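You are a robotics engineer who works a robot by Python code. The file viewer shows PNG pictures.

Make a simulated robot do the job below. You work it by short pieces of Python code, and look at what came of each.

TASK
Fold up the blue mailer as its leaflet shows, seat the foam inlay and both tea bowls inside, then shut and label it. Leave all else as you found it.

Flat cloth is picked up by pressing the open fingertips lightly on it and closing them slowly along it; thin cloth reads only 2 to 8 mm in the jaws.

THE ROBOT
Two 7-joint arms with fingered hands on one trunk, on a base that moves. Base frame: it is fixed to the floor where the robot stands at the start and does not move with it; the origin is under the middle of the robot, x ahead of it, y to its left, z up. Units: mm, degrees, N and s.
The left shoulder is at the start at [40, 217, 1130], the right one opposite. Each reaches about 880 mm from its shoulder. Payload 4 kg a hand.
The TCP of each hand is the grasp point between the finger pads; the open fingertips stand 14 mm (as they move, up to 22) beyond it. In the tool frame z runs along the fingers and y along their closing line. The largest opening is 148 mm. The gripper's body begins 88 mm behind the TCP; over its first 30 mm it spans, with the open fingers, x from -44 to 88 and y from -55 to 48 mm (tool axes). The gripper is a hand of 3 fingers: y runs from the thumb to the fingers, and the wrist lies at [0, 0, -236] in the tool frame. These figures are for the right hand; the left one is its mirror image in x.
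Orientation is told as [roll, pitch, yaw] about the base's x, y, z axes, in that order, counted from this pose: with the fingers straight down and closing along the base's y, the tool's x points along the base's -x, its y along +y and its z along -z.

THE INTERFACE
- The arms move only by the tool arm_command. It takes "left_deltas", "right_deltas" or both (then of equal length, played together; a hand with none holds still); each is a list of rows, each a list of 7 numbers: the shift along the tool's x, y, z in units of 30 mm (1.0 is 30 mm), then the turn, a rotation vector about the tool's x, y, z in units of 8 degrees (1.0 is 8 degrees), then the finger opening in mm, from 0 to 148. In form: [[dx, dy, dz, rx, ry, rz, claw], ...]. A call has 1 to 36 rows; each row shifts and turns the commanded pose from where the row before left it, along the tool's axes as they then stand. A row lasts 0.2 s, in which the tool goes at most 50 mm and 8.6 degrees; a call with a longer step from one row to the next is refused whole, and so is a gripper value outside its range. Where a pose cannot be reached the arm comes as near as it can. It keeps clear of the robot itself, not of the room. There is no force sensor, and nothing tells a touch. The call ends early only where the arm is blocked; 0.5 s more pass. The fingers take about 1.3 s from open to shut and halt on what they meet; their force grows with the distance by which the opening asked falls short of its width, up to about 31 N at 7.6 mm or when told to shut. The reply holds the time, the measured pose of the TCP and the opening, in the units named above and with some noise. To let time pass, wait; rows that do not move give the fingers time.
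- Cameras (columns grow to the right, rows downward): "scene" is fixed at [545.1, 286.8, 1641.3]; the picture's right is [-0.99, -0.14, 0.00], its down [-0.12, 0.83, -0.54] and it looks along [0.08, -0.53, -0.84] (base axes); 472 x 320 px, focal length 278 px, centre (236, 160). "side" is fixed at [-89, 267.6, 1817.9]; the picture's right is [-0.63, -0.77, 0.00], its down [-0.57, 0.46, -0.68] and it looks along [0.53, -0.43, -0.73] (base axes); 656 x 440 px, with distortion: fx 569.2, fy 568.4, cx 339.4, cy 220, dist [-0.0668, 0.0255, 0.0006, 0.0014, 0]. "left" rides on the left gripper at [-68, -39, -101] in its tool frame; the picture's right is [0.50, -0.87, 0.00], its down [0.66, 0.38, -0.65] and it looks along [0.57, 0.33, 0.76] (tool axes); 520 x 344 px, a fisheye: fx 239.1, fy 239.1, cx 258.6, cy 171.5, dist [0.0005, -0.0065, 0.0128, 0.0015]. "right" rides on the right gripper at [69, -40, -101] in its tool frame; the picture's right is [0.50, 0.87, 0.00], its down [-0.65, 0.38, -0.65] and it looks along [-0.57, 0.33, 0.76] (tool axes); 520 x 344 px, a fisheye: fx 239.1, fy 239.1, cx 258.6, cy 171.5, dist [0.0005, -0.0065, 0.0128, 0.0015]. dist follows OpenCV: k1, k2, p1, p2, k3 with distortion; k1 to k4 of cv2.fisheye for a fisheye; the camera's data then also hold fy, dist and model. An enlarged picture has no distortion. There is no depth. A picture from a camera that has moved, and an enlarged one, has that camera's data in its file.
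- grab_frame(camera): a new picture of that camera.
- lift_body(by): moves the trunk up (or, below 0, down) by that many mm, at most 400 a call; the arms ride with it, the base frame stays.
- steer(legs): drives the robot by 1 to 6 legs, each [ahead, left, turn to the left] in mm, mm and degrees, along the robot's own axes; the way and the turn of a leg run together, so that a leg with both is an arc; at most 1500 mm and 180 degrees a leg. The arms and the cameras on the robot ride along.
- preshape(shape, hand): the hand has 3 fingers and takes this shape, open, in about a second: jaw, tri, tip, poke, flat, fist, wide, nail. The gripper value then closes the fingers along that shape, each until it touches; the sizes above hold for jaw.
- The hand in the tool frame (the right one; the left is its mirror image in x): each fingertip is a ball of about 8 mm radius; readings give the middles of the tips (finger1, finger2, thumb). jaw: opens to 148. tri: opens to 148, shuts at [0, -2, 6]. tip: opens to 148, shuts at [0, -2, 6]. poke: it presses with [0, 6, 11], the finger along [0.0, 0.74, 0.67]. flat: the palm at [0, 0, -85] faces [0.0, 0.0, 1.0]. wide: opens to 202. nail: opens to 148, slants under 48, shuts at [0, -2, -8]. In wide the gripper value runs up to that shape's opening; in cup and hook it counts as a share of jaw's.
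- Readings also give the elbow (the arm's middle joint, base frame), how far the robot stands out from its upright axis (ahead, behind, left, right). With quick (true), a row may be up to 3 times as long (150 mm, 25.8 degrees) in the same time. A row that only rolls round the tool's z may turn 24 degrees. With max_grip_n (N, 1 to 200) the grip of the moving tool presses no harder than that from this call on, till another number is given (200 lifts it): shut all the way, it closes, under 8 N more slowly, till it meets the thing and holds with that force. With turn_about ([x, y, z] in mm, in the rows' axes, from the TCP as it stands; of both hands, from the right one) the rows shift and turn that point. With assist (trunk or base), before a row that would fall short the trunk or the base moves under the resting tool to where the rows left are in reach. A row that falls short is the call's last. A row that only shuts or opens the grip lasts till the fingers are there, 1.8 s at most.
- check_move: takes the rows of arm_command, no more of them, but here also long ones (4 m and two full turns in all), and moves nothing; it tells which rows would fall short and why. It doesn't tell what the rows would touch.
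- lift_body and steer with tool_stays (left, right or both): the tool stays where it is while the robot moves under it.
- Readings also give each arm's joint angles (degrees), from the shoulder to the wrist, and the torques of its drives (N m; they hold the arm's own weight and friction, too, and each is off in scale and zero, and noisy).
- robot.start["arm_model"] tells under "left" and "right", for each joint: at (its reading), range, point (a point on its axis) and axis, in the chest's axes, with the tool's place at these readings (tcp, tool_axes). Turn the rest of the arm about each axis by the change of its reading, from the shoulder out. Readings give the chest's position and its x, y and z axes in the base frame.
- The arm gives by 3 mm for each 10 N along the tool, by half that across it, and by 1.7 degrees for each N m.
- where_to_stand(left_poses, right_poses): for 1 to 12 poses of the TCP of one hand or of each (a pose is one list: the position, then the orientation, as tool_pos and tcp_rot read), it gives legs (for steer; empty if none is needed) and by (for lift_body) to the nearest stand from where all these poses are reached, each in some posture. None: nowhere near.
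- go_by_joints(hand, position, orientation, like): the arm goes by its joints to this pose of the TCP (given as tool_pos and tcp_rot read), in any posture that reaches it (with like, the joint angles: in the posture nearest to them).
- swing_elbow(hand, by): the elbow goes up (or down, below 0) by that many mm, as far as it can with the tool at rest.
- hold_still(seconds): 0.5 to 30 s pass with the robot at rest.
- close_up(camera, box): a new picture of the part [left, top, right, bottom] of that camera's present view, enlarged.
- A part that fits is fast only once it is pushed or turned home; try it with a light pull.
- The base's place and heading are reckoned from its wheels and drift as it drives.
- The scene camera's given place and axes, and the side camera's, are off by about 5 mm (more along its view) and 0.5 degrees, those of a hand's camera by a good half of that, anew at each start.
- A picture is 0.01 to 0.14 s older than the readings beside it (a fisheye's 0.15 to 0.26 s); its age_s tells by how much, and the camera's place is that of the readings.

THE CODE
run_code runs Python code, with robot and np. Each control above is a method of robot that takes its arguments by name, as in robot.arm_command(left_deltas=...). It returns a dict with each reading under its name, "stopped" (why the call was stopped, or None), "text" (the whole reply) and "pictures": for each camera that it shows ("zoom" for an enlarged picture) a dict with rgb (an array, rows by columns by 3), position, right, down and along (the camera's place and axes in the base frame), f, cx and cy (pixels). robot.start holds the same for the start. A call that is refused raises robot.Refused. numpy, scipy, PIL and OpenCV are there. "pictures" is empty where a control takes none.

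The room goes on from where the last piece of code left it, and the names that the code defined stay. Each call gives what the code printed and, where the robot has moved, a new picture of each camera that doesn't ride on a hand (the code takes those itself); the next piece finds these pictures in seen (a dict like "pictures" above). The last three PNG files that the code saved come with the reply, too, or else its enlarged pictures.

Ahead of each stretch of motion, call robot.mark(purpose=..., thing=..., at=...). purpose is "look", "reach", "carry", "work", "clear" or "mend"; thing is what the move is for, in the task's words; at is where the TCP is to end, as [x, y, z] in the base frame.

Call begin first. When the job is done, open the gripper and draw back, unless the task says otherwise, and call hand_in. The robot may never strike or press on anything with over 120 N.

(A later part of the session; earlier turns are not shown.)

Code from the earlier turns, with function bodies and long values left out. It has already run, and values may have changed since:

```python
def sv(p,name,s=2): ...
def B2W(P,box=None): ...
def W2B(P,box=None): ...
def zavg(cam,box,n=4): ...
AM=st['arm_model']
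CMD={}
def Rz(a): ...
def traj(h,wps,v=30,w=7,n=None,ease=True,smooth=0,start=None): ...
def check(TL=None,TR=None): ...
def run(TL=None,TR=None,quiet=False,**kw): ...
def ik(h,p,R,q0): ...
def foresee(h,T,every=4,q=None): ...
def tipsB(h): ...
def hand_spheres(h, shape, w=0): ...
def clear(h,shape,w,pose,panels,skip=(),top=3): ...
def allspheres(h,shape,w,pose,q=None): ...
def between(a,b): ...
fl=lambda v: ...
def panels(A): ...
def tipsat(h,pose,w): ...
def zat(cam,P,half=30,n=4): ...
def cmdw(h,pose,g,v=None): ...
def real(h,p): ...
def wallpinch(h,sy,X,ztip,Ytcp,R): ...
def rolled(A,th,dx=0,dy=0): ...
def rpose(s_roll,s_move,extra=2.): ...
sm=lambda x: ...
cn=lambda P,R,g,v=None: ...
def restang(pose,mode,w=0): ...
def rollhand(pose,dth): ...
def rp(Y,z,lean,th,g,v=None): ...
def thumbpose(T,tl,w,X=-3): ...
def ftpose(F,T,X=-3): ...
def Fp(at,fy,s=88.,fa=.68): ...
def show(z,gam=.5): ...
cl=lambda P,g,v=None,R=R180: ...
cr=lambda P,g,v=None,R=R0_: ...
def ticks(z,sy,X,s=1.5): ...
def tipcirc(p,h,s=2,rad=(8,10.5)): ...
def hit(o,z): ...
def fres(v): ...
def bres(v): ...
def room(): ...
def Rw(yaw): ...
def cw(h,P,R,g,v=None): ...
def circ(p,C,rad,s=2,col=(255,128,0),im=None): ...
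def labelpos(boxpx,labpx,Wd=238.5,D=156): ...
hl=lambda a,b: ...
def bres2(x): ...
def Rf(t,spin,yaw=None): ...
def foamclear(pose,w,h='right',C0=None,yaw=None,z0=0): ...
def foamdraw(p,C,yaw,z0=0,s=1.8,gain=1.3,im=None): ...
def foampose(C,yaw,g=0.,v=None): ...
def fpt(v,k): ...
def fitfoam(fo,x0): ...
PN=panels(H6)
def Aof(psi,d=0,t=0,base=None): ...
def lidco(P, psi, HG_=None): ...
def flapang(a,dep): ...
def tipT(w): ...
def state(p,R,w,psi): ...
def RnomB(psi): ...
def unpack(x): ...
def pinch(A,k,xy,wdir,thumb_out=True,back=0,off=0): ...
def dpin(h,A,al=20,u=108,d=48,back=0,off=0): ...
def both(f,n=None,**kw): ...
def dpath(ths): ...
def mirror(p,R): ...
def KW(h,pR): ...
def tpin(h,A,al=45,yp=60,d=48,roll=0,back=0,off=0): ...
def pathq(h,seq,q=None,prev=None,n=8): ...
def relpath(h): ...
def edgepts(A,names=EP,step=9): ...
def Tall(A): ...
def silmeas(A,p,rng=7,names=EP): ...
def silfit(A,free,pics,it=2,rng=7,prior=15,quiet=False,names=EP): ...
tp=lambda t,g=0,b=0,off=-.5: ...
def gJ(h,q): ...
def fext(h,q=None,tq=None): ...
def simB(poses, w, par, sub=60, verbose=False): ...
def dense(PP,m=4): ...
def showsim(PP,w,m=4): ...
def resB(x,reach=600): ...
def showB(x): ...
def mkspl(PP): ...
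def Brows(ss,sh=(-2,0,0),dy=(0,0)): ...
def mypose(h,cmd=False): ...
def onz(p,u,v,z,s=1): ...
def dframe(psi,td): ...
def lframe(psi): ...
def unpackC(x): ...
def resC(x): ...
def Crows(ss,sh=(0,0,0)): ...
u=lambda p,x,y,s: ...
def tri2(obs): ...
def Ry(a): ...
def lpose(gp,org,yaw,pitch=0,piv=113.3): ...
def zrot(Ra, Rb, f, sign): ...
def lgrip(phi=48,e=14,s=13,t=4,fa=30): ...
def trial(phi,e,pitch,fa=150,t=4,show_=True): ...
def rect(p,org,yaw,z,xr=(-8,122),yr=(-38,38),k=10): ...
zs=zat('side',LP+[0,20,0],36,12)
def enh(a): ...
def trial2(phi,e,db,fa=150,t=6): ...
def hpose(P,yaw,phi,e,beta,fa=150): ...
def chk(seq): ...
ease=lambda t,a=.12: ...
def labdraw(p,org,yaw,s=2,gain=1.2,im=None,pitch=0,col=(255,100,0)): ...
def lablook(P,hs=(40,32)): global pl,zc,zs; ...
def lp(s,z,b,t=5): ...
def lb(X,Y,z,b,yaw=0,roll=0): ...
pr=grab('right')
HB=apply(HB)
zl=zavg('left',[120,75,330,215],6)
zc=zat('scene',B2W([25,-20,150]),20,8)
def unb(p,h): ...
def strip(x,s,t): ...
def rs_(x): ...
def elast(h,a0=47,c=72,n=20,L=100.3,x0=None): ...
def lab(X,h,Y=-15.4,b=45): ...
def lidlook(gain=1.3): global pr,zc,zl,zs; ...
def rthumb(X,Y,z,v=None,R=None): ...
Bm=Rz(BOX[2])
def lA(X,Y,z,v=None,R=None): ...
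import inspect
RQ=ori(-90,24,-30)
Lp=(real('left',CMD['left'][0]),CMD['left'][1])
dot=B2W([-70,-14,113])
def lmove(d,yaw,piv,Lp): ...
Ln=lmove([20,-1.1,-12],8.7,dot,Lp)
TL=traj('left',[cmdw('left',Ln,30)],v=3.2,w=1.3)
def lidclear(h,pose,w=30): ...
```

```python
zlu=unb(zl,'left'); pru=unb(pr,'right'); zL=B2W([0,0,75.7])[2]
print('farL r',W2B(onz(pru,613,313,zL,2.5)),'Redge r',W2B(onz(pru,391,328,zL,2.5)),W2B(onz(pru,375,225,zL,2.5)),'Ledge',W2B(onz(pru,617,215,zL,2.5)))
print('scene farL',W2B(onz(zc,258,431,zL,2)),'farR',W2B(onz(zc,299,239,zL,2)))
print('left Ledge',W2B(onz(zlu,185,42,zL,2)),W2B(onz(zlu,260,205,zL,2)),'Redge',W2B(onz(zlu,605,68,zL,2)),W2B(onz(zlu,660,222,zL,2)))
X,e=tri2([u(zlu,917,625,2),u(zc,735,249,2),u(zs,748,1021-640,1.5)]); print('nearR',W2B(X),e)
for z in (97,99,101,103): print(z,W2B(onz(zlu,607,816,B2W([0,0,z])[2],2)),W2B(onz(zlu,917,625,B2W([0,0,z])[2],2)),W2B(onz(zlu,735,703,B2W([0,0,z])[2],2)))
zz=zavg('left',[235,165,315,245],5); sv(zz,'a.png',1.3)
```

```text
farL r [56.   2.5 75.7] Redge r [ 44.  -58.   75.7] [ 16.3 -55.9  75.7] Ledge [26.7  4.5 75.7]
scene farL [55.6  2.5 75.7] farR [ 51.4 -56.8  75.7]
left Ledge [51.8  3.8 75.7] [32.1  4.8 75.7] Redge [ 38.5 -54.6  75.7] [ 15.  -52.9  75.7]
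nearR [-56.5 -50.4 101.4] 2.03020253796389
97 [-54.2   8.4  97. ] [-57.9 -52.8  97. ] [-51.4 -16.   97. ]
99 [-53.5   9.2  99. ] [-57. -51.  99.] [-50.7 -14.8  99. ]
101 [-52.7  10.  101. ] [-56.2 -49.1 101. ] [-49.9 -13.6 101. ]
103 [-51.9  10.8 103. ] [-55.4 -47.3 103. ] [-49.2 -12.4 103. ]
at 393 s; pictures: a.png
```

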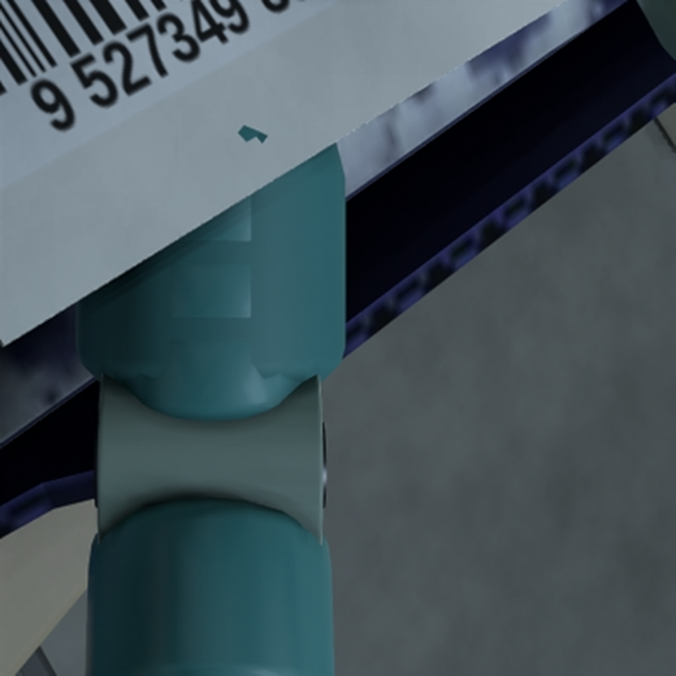

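```python
TLa=traj('left',[(CMD['left'][0]+Bm@np.array([3,-0.3,0]),None,None)],n=3,ease=False)
TR=traj('right',[rthumb(39,-26.3,89,v=7,R=RQ),rthumb(39,-26.3,82.2,v=2.5,R=RQ),rthumb(39,-20.2,82.2,v=1.8,R=RQ)],v=7)
print(len(TR),check(TLa,TR))
robot.mark(purpose='mend',thing='label',at=fl(TR[-1][0]))
run(TLa,TR)
lidlook()
print(tipsB('left'),fext('left'),tipsB('right'),fext('right'))
```

```text
11 every row is in reach
left fingertips at the last pose, as now bent (base frame): [[510.0, -198.0, 904.0], [473.0, -213.0, 895.0], [495.0, -228.0, 925.0]]
right fingertips at the last pose, as now bent (base frame): [[563.0, -179.0, 900.0], [598.0, -196.0, 892.0], [564.0, -215.0, 884.0]]
left box [-30.6 -15.6 109.9] err [ 0.7 -0.2 -0.5] [ 0.1  0.  -0.2] w 31.5 q [  79.   28.  -93.  133. -164.   67.   25.] tq [15.58, 0.06, 6.73, 1.11, -0.32, -0.34, -0.06]
right box [52.7 -7.9 96.5] err [ 0.1 -1.5  0.4] [ 0.1  0.  -0. ] w 29.4 q [  90.   34.  -92.   98. -101.   79.  158.] tq [16.64, -0.22, 6.08, 0.18, 0.2, -0.08, -0.07]
t 395.7 stopped None
[[-11.8  -5.4 102.4]
 [-48.8 -19.1  93.1]
 [-27.3 -34.8 124.2]] [0.6 0.1 0.6] [[ 39.8  12.2  98.7]
 [ 75.5  -5.8  90.6]
 [ 42.1 -22.1  83.2]] [ 0.2 -1.3  2.8]
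at 396 s; pictures: scene, side, a.png, b.png, c.png
```

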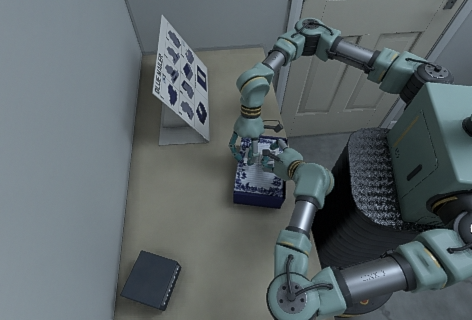

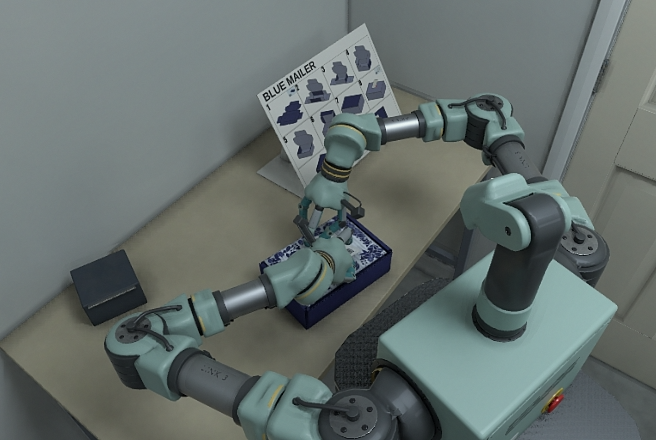

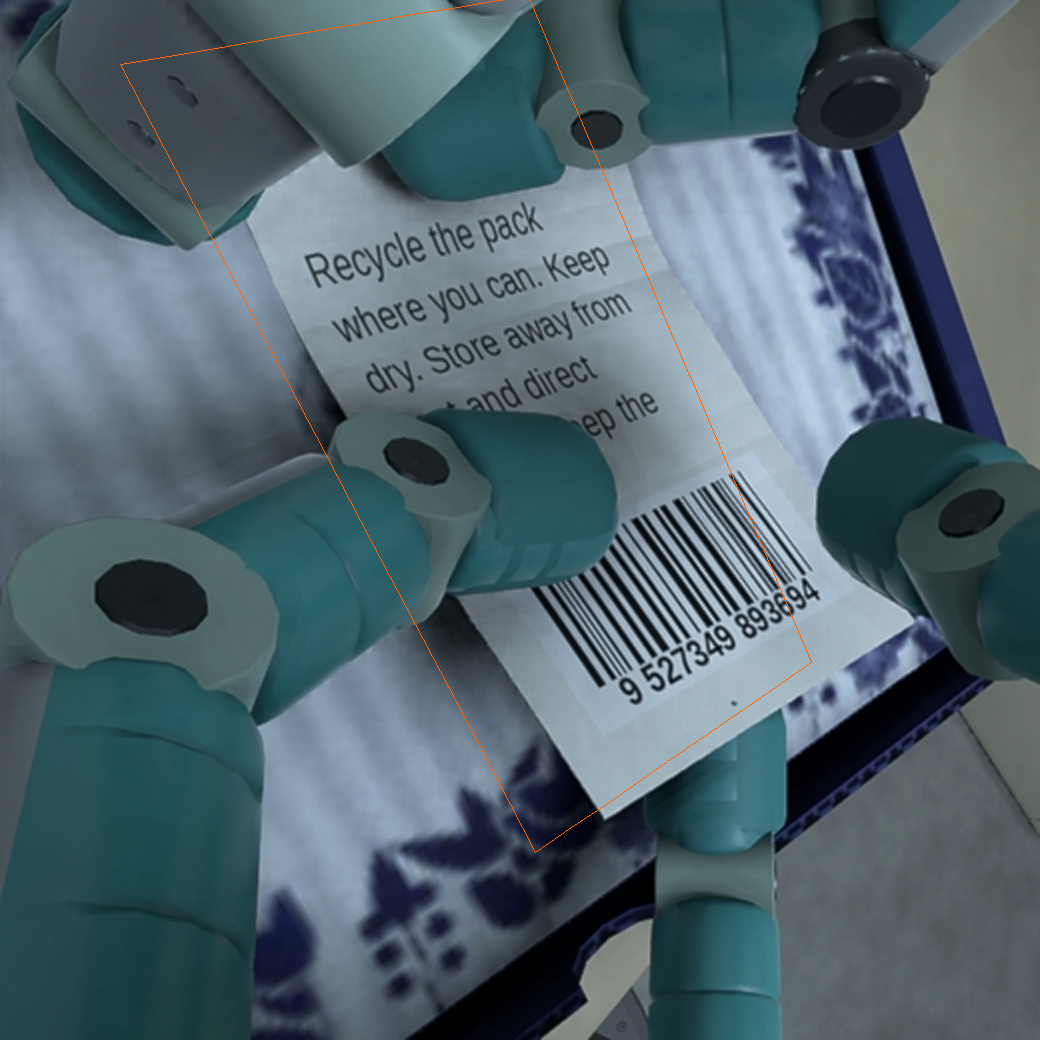

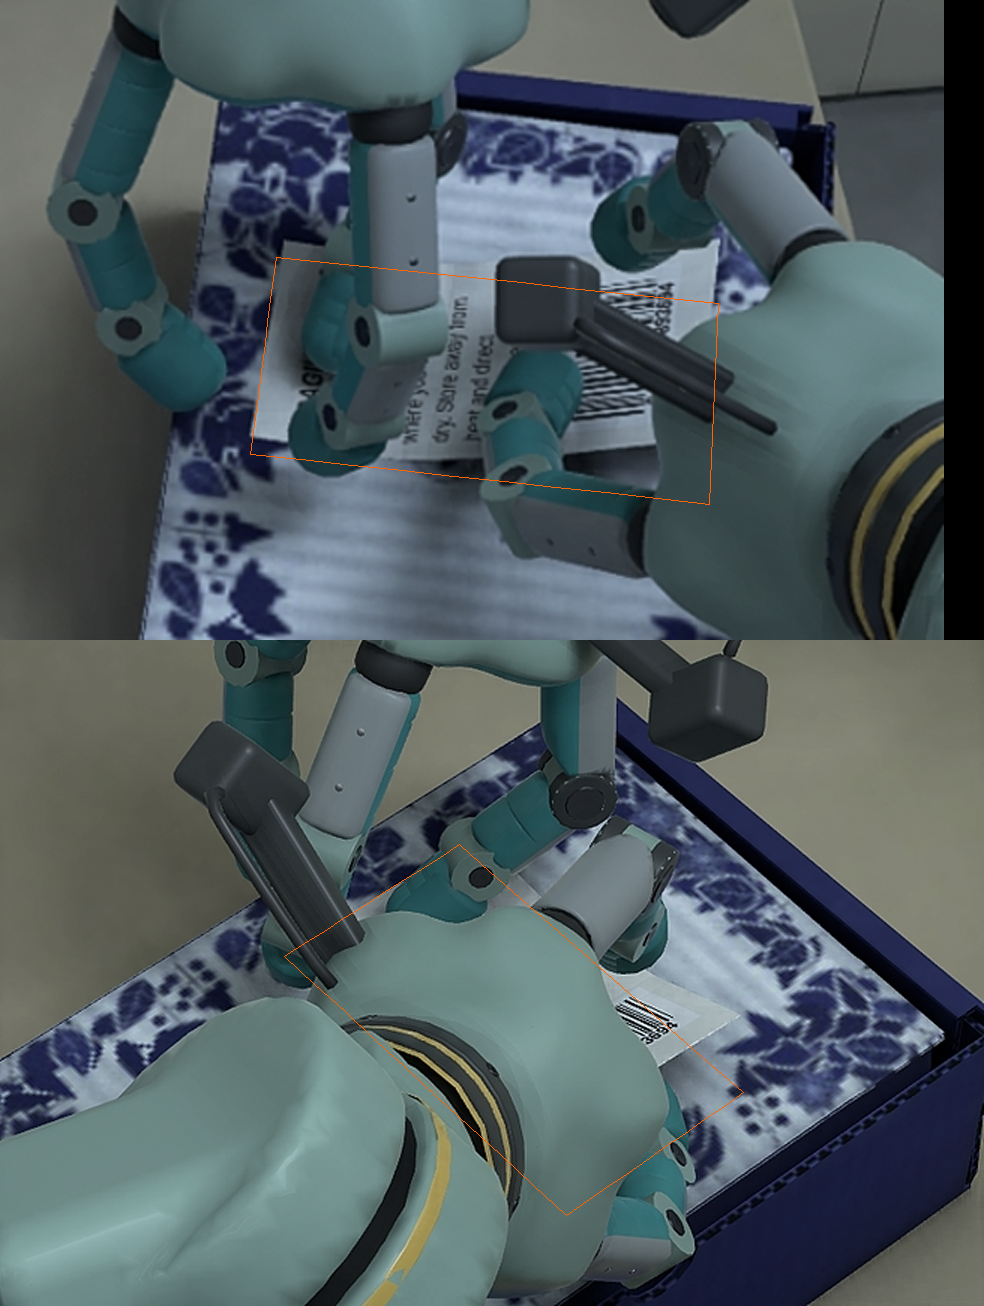

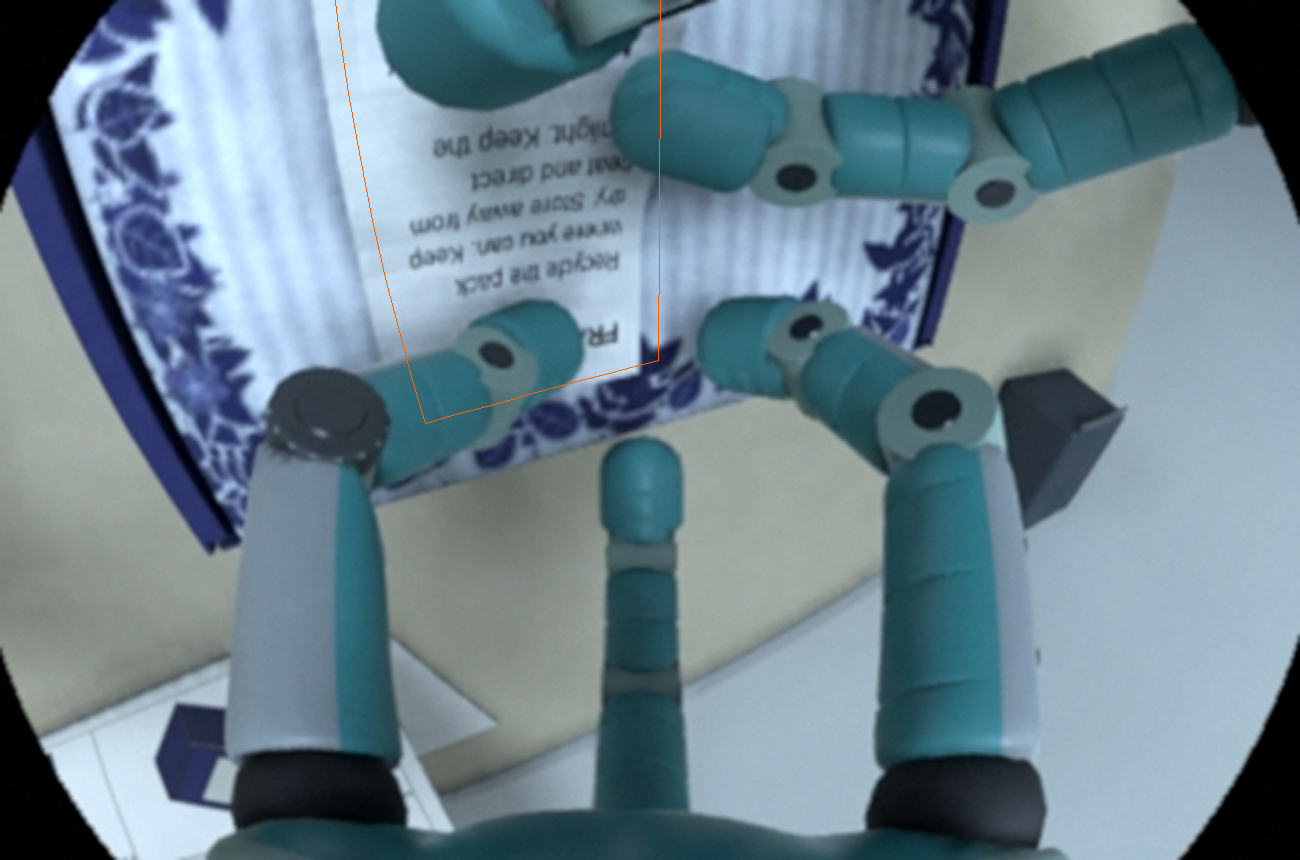

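```python
zlu=unb(zl,'left'); pru=unb(pr,'right')
print('farL r',W2B(onz(pru,641,373,zL,2.5)),'Redge r',W2B(onz(pru,380,358,zL,2.5)),W2B(onz(pru,362,270,zL,2.5)),'Ledge',W2B(onz(pru,640,250,zL,2.5)))
print('scene farL',W2B(onz(zc,251,436,zL,2)),'farR',W2B(onz(zc,285,240,zL,2)))
print('left Ledge',W2B(onz(zlu,245,225,zL,2)),'Redge',W2B(onz(zlu,628,168,zL,2)),W2B(onz(zlu,655,240,zL,2)))
for z in (100,101): print(z,W2B(onz(zlu,603,819,B2W([0,0,z])[2],2)),W2B(onz(zlu,915,622,B2W([0,0,z])[2],2)))
z1=zat('scene',B2W([40,-20,76]),14,6); sv(z1,'a.png',2)
```

```text
farL r [59.   4.6 75.7] Redge r [ 36.3 -56.1  75.7] [ 15.7 -54.8  75.7] Ledge [25.   4.7 75.7]
scene farL [57.2  4.2 75.7] farR [ 54.9 -56.1  75.7]
left Ledge [35.9  4.9 75.7] Redge [ 29.7 -55.2  75.7] [ 18.3 -54.6  75.7]
100 [-49.1   7.3 100. ] [-51.9 -54.3 100. ]
101 [-48.7   7.7 101. ] [-51.5 -53.3 101. ]
at 396 s; pictures: a.png
```

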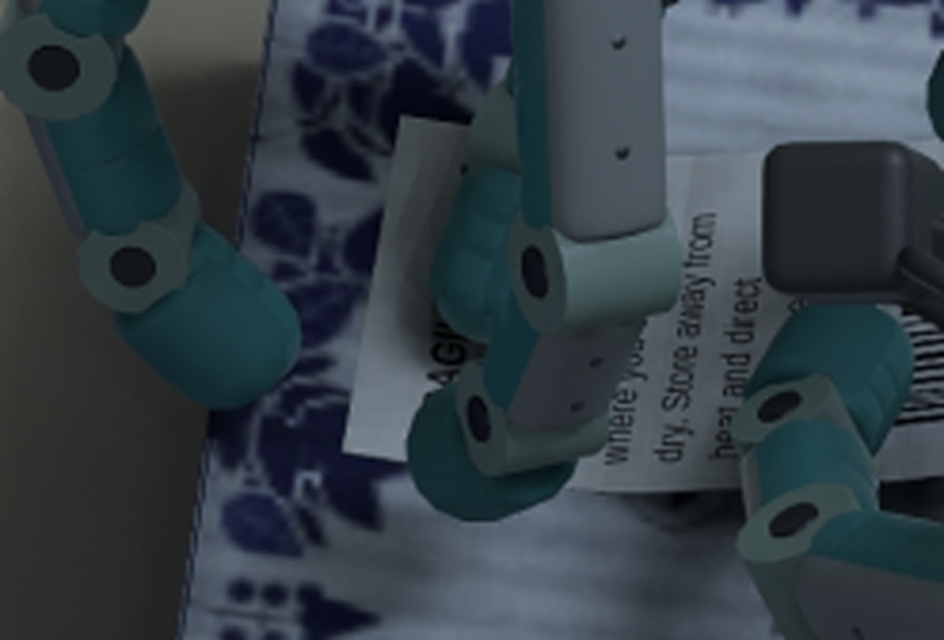

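```python
TLa=traj('left',[(CMD['left'][0]+Bm@np.array([0,2.5,0]),None,None)],n=3,ease=False)
TR=traj('right',[rthumb(39,-15.6,82.4,R=RQ)],n=3,ease=False)
TR=TR+[TR[-1]]
TR+=traj('right',[rthumb(39,-16.6,77,R=RQ)],n=3,ease=False,start=TR[-1]); TR+=[TR[-1]]*3
print(len(TR),check(TLa,TR))
robot.mark(purpose='work',thing='label',at=fl(TR[-1][0]))
run(TLa,TR)
lidlook()
print(tipsB('left'),fext('left'),tipsB('right'),fext('right'))
```

```text
10 every row is in reach
left fingertips at the last pose, as now bent (base frame): [[510.0, -195.0, 904.0], [473.0, -210.0, 895.0], [495.0, -225.0, 926.0]]
right fingertips at the last pose, as now bent (base frame): [[562.0, -175.0, 895.0], [597.0, -193.0, 887.0], [564.0, -210.0, 879.0]]
left box [-32.3 -13.1 109.5] err [-0.9 -0.2 -0.9] [ 0.1  0.  -0.2] w 30.9 q [  79.   28.  -93.  133. -163.   67.   25.] tq [15.63, 0.12, 6.57, 1.03, -0.39, -0.22, -0.03]
right box [53.  -2.9 94.9] err [ 0.4 -0.1  4. ] [ 0.   0.4 -0.1] w 29.9 q [  90.   33.  -92.   98. -101.   79.  158.] tq [14.44, 0.57, 3.85, -0.41, -0.82, -0.17, -0.07]
t 398.3 stopped None
[[-13.5  -2.8 102. ]
 [-48.7 -16.9  92.9]
 [-29.  -32.2 123.8]] [ 0.1 -0.3  0.7] [[ 40.1  17.2  97.2]
 [ 75.8  -0.8  88.8]
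 [ 42.3 -17.5  83.5]] [-3.  -0.6  9.5]
at 398 s; pictures: scene, side, a.png, b.png, c.png
```

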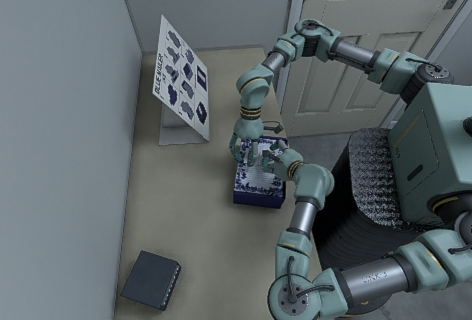

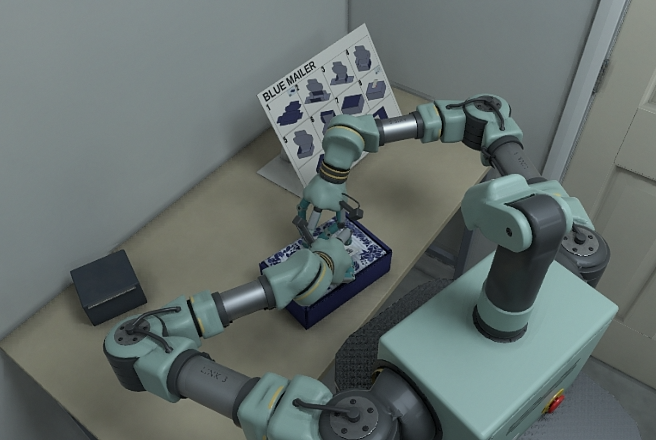

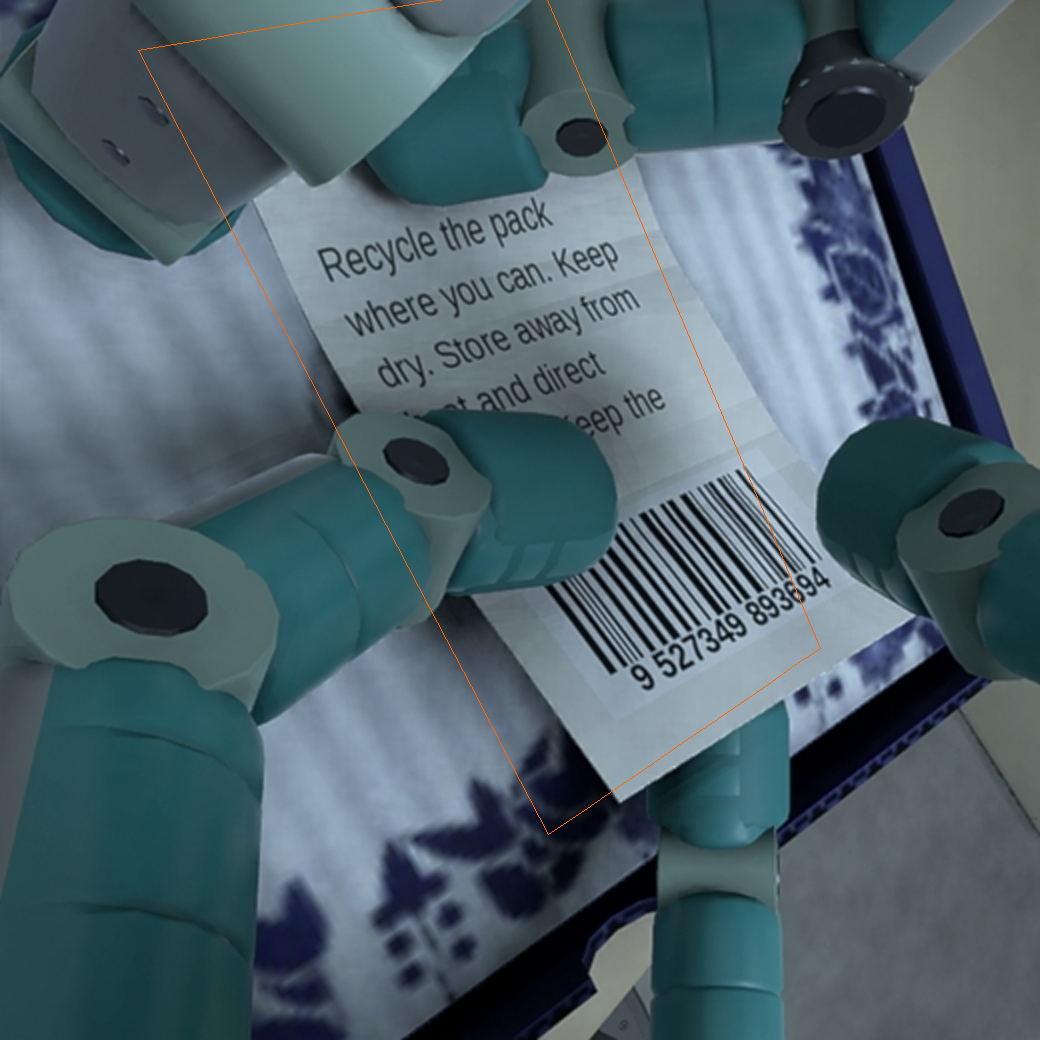

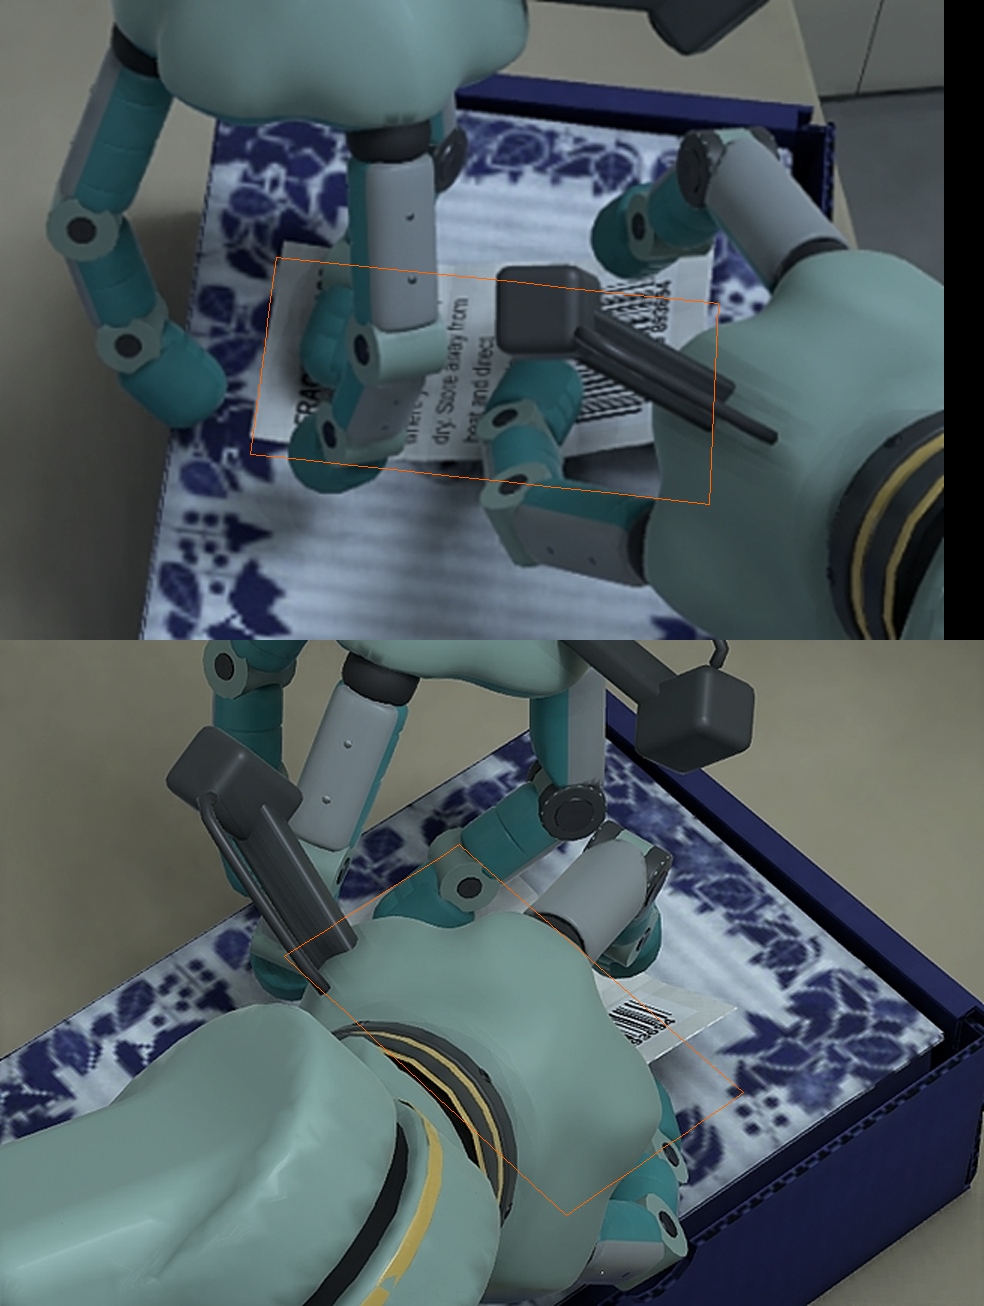

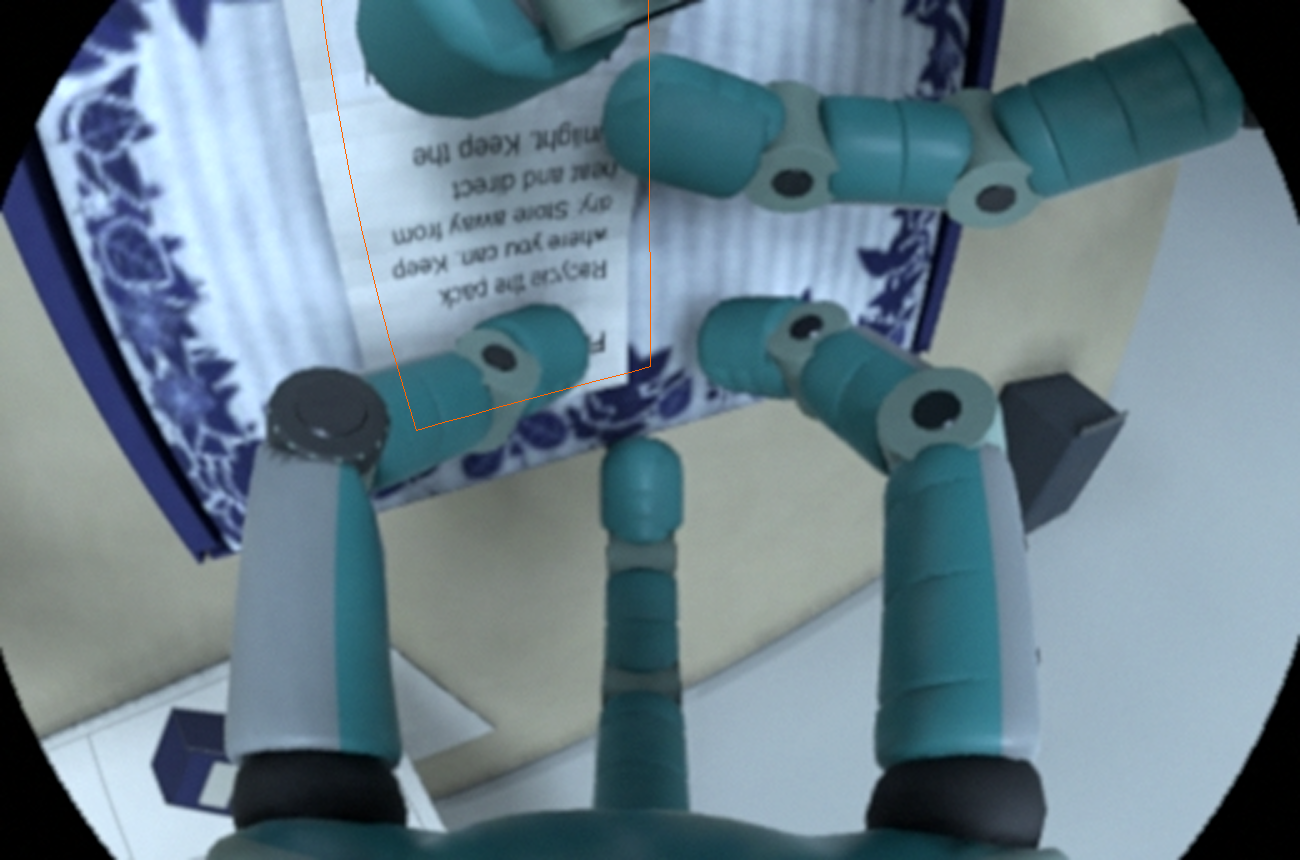

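```python
TLa=traj('left',[(CMD['left'][0]+Bm@np.array([-9,-1.5,-4]),None,None)],v=2.2)
print(len(TLa),check(TLa))
robot.mark(purpose='clear',thing='label',at=fl(TLa[-1][0]))
run(TLa)
lidlook()
print(tipsB('left'),fext('left'),tipsB('right'),fext('right'))
```

```text
7 every row is in reach
left fingertips at the last pose, as now bent (base frame): [[501.0, -197.0, 900.0], [465.0, -212.0, 892.0], [486.0, -227.0, 922.0]]
left box [-39.2 -12.1 105. ] err [ 1.1  2.3 -1.4] [ 0.1  0.  -0.2] w 30.9 q [  72.   28.  -86.  134. -165.   73.   17.] tq [15.33, -0.35, 6.4, 1.68, -0.44, -0.24, 0.0]
right box [54.7 -2.8 95. ] err [2.1 0.1 4.1] [-0.   0.2 -0.1] w 30.2 q [  90.   33.  -92.   97. -101.   79.  158.] tq [13.59, 1.06, 2.85, -0.06, -0.77, 0.18, -0.01]
t 400.3 stopped None
[[-20.4  -1.9  97.5]
 [-55.6 -15.9  88.4]
 [-35.9 -31.3 119.3]] [ 0.3 -0.6  0.3] [[ 41.8  17.3  97.2]
 [ 77.5  -0.7  89. ]
 [ 42.7 -18.   81.9]] [-2.   0.3 11.1]
at 400 s; pictures: scene, side, a.png, b.png, c.png
```

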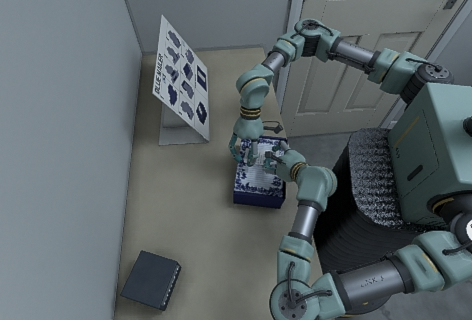

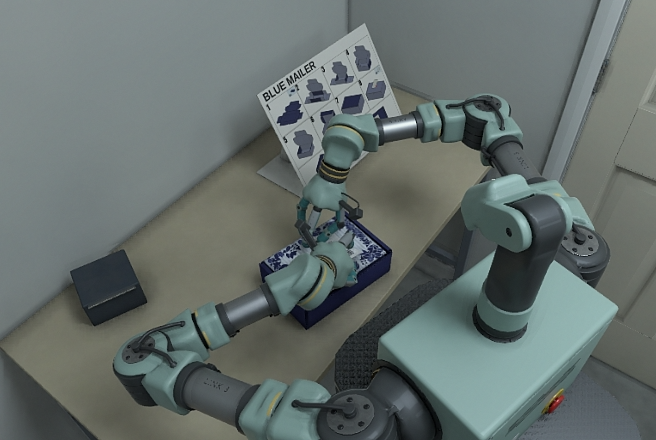

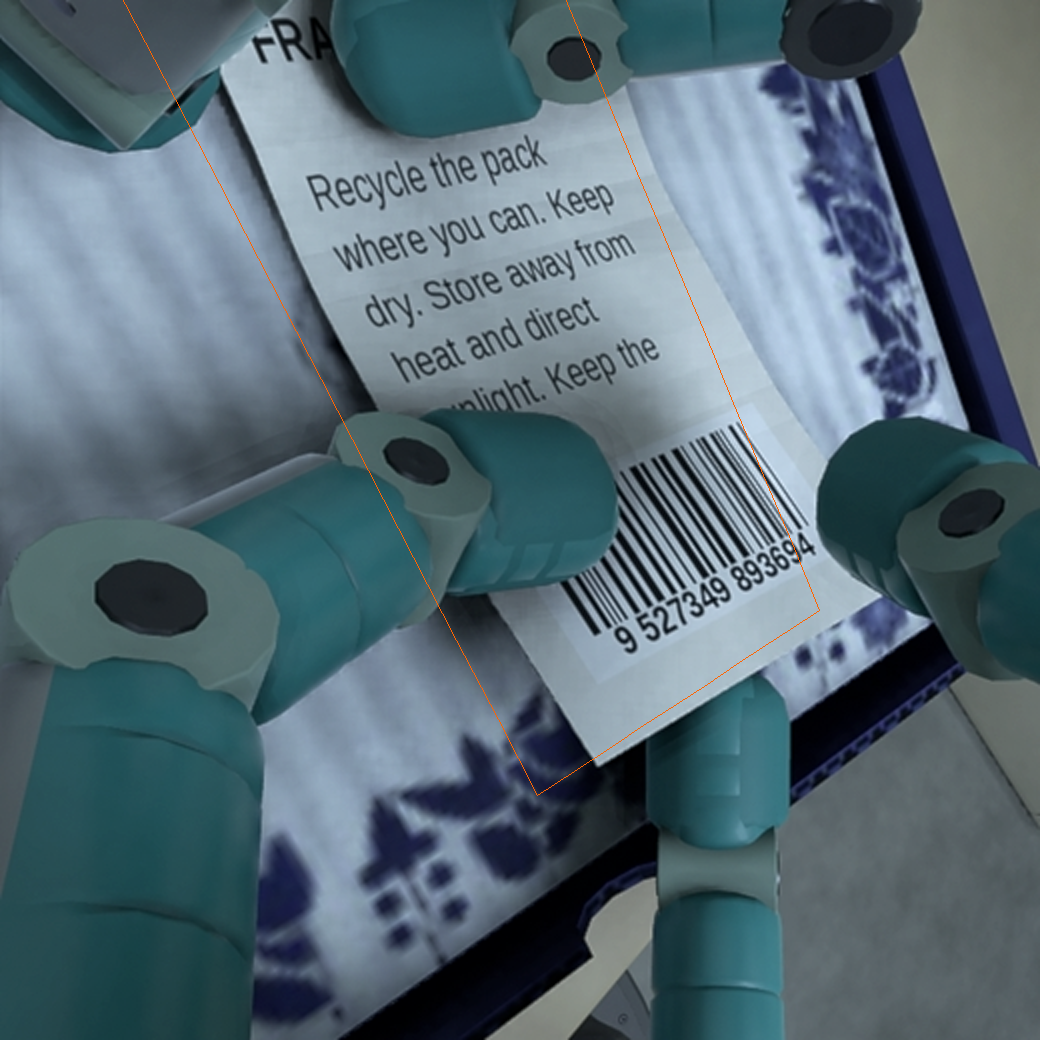

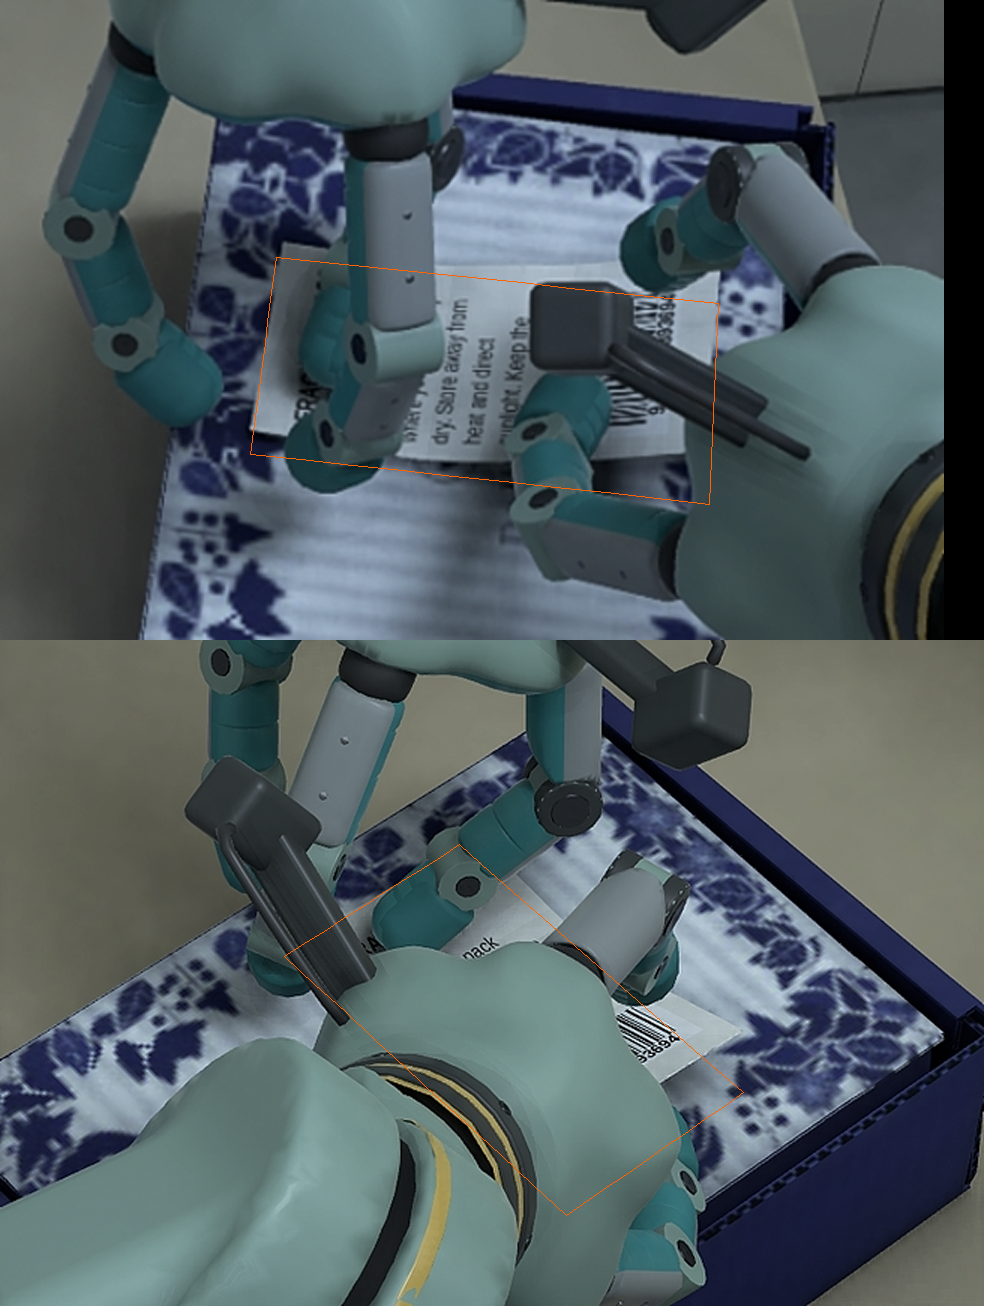

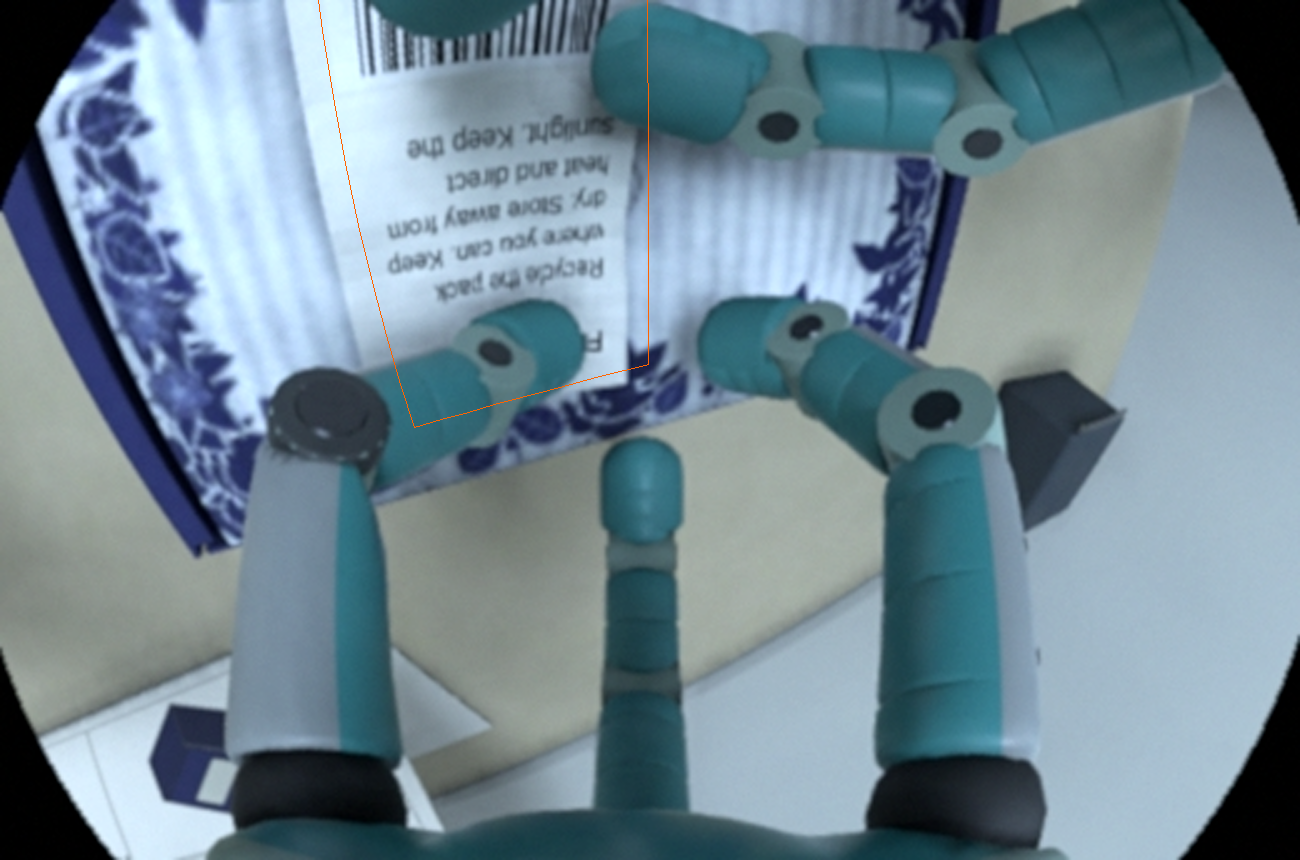

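```python
TLa=traj('left',[(CMD['left'][0]+Bm@np.array([-13,0,0.5]),None,None)],v=3)
print(len(TLa),check(TLa))
robot.mark(purpose='clear',thing='label',at=fl(TLa[-1][0]))
run(TLa)
lidlook()
print(tipsB('left'),fext('left'),tipsB('right'),fext('right'))
```

```text
7 left hand would fall short: row 3, 5 (row 3: joint 5 at its end (1 is at the shoulder); short by 4.0 mm and 0.0 degrees; another posture of the arm reaches the last pose; with assist the robot looks for a place from which the rows are in reach)
left fingertips at the last pose, as now bent (base frame): [[490.0, -196.0, 901.0], [454.0, -211.0, 893.0], [475.0, -225.0, 923.0]]
left box [-42.8 -10.9 106.6] err [10.4  3.7 -0.3] [-0.   0.5 -0.2] w 30.9 q [  68.   28.  -82.  135. -164.   76.   13.] tq [14.58, 0.55, 6.45, 1.72, -0.43, -0.24, 0.02]
right box [54.7 -2.9 95. ] err [2.1 0.  4.1] [-0.   0.1 -0.1] w 29.7 q [  90.   33.  -92.   98. -101.   79.  158.] tq [13.58, 1.39, 2.64, -0.03, -0.66, 0.27, -0.08]
t 401.1 stopped None
[[-24.1  -0.7  99. ]
 [-59.4 -14.8  90.1]
 [-39.4 -30.1 120.9]] [ 0.3 -1.2  0.1] [[ 41.8  17.2  97.2]
 [ 77.5  -0.8  89. ]
 [ 43.5 -18.7  81.6]] [-1.4  0.5 11. ]
at 401 s; pictures: scene, side, a.png, b.png, c.png
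```

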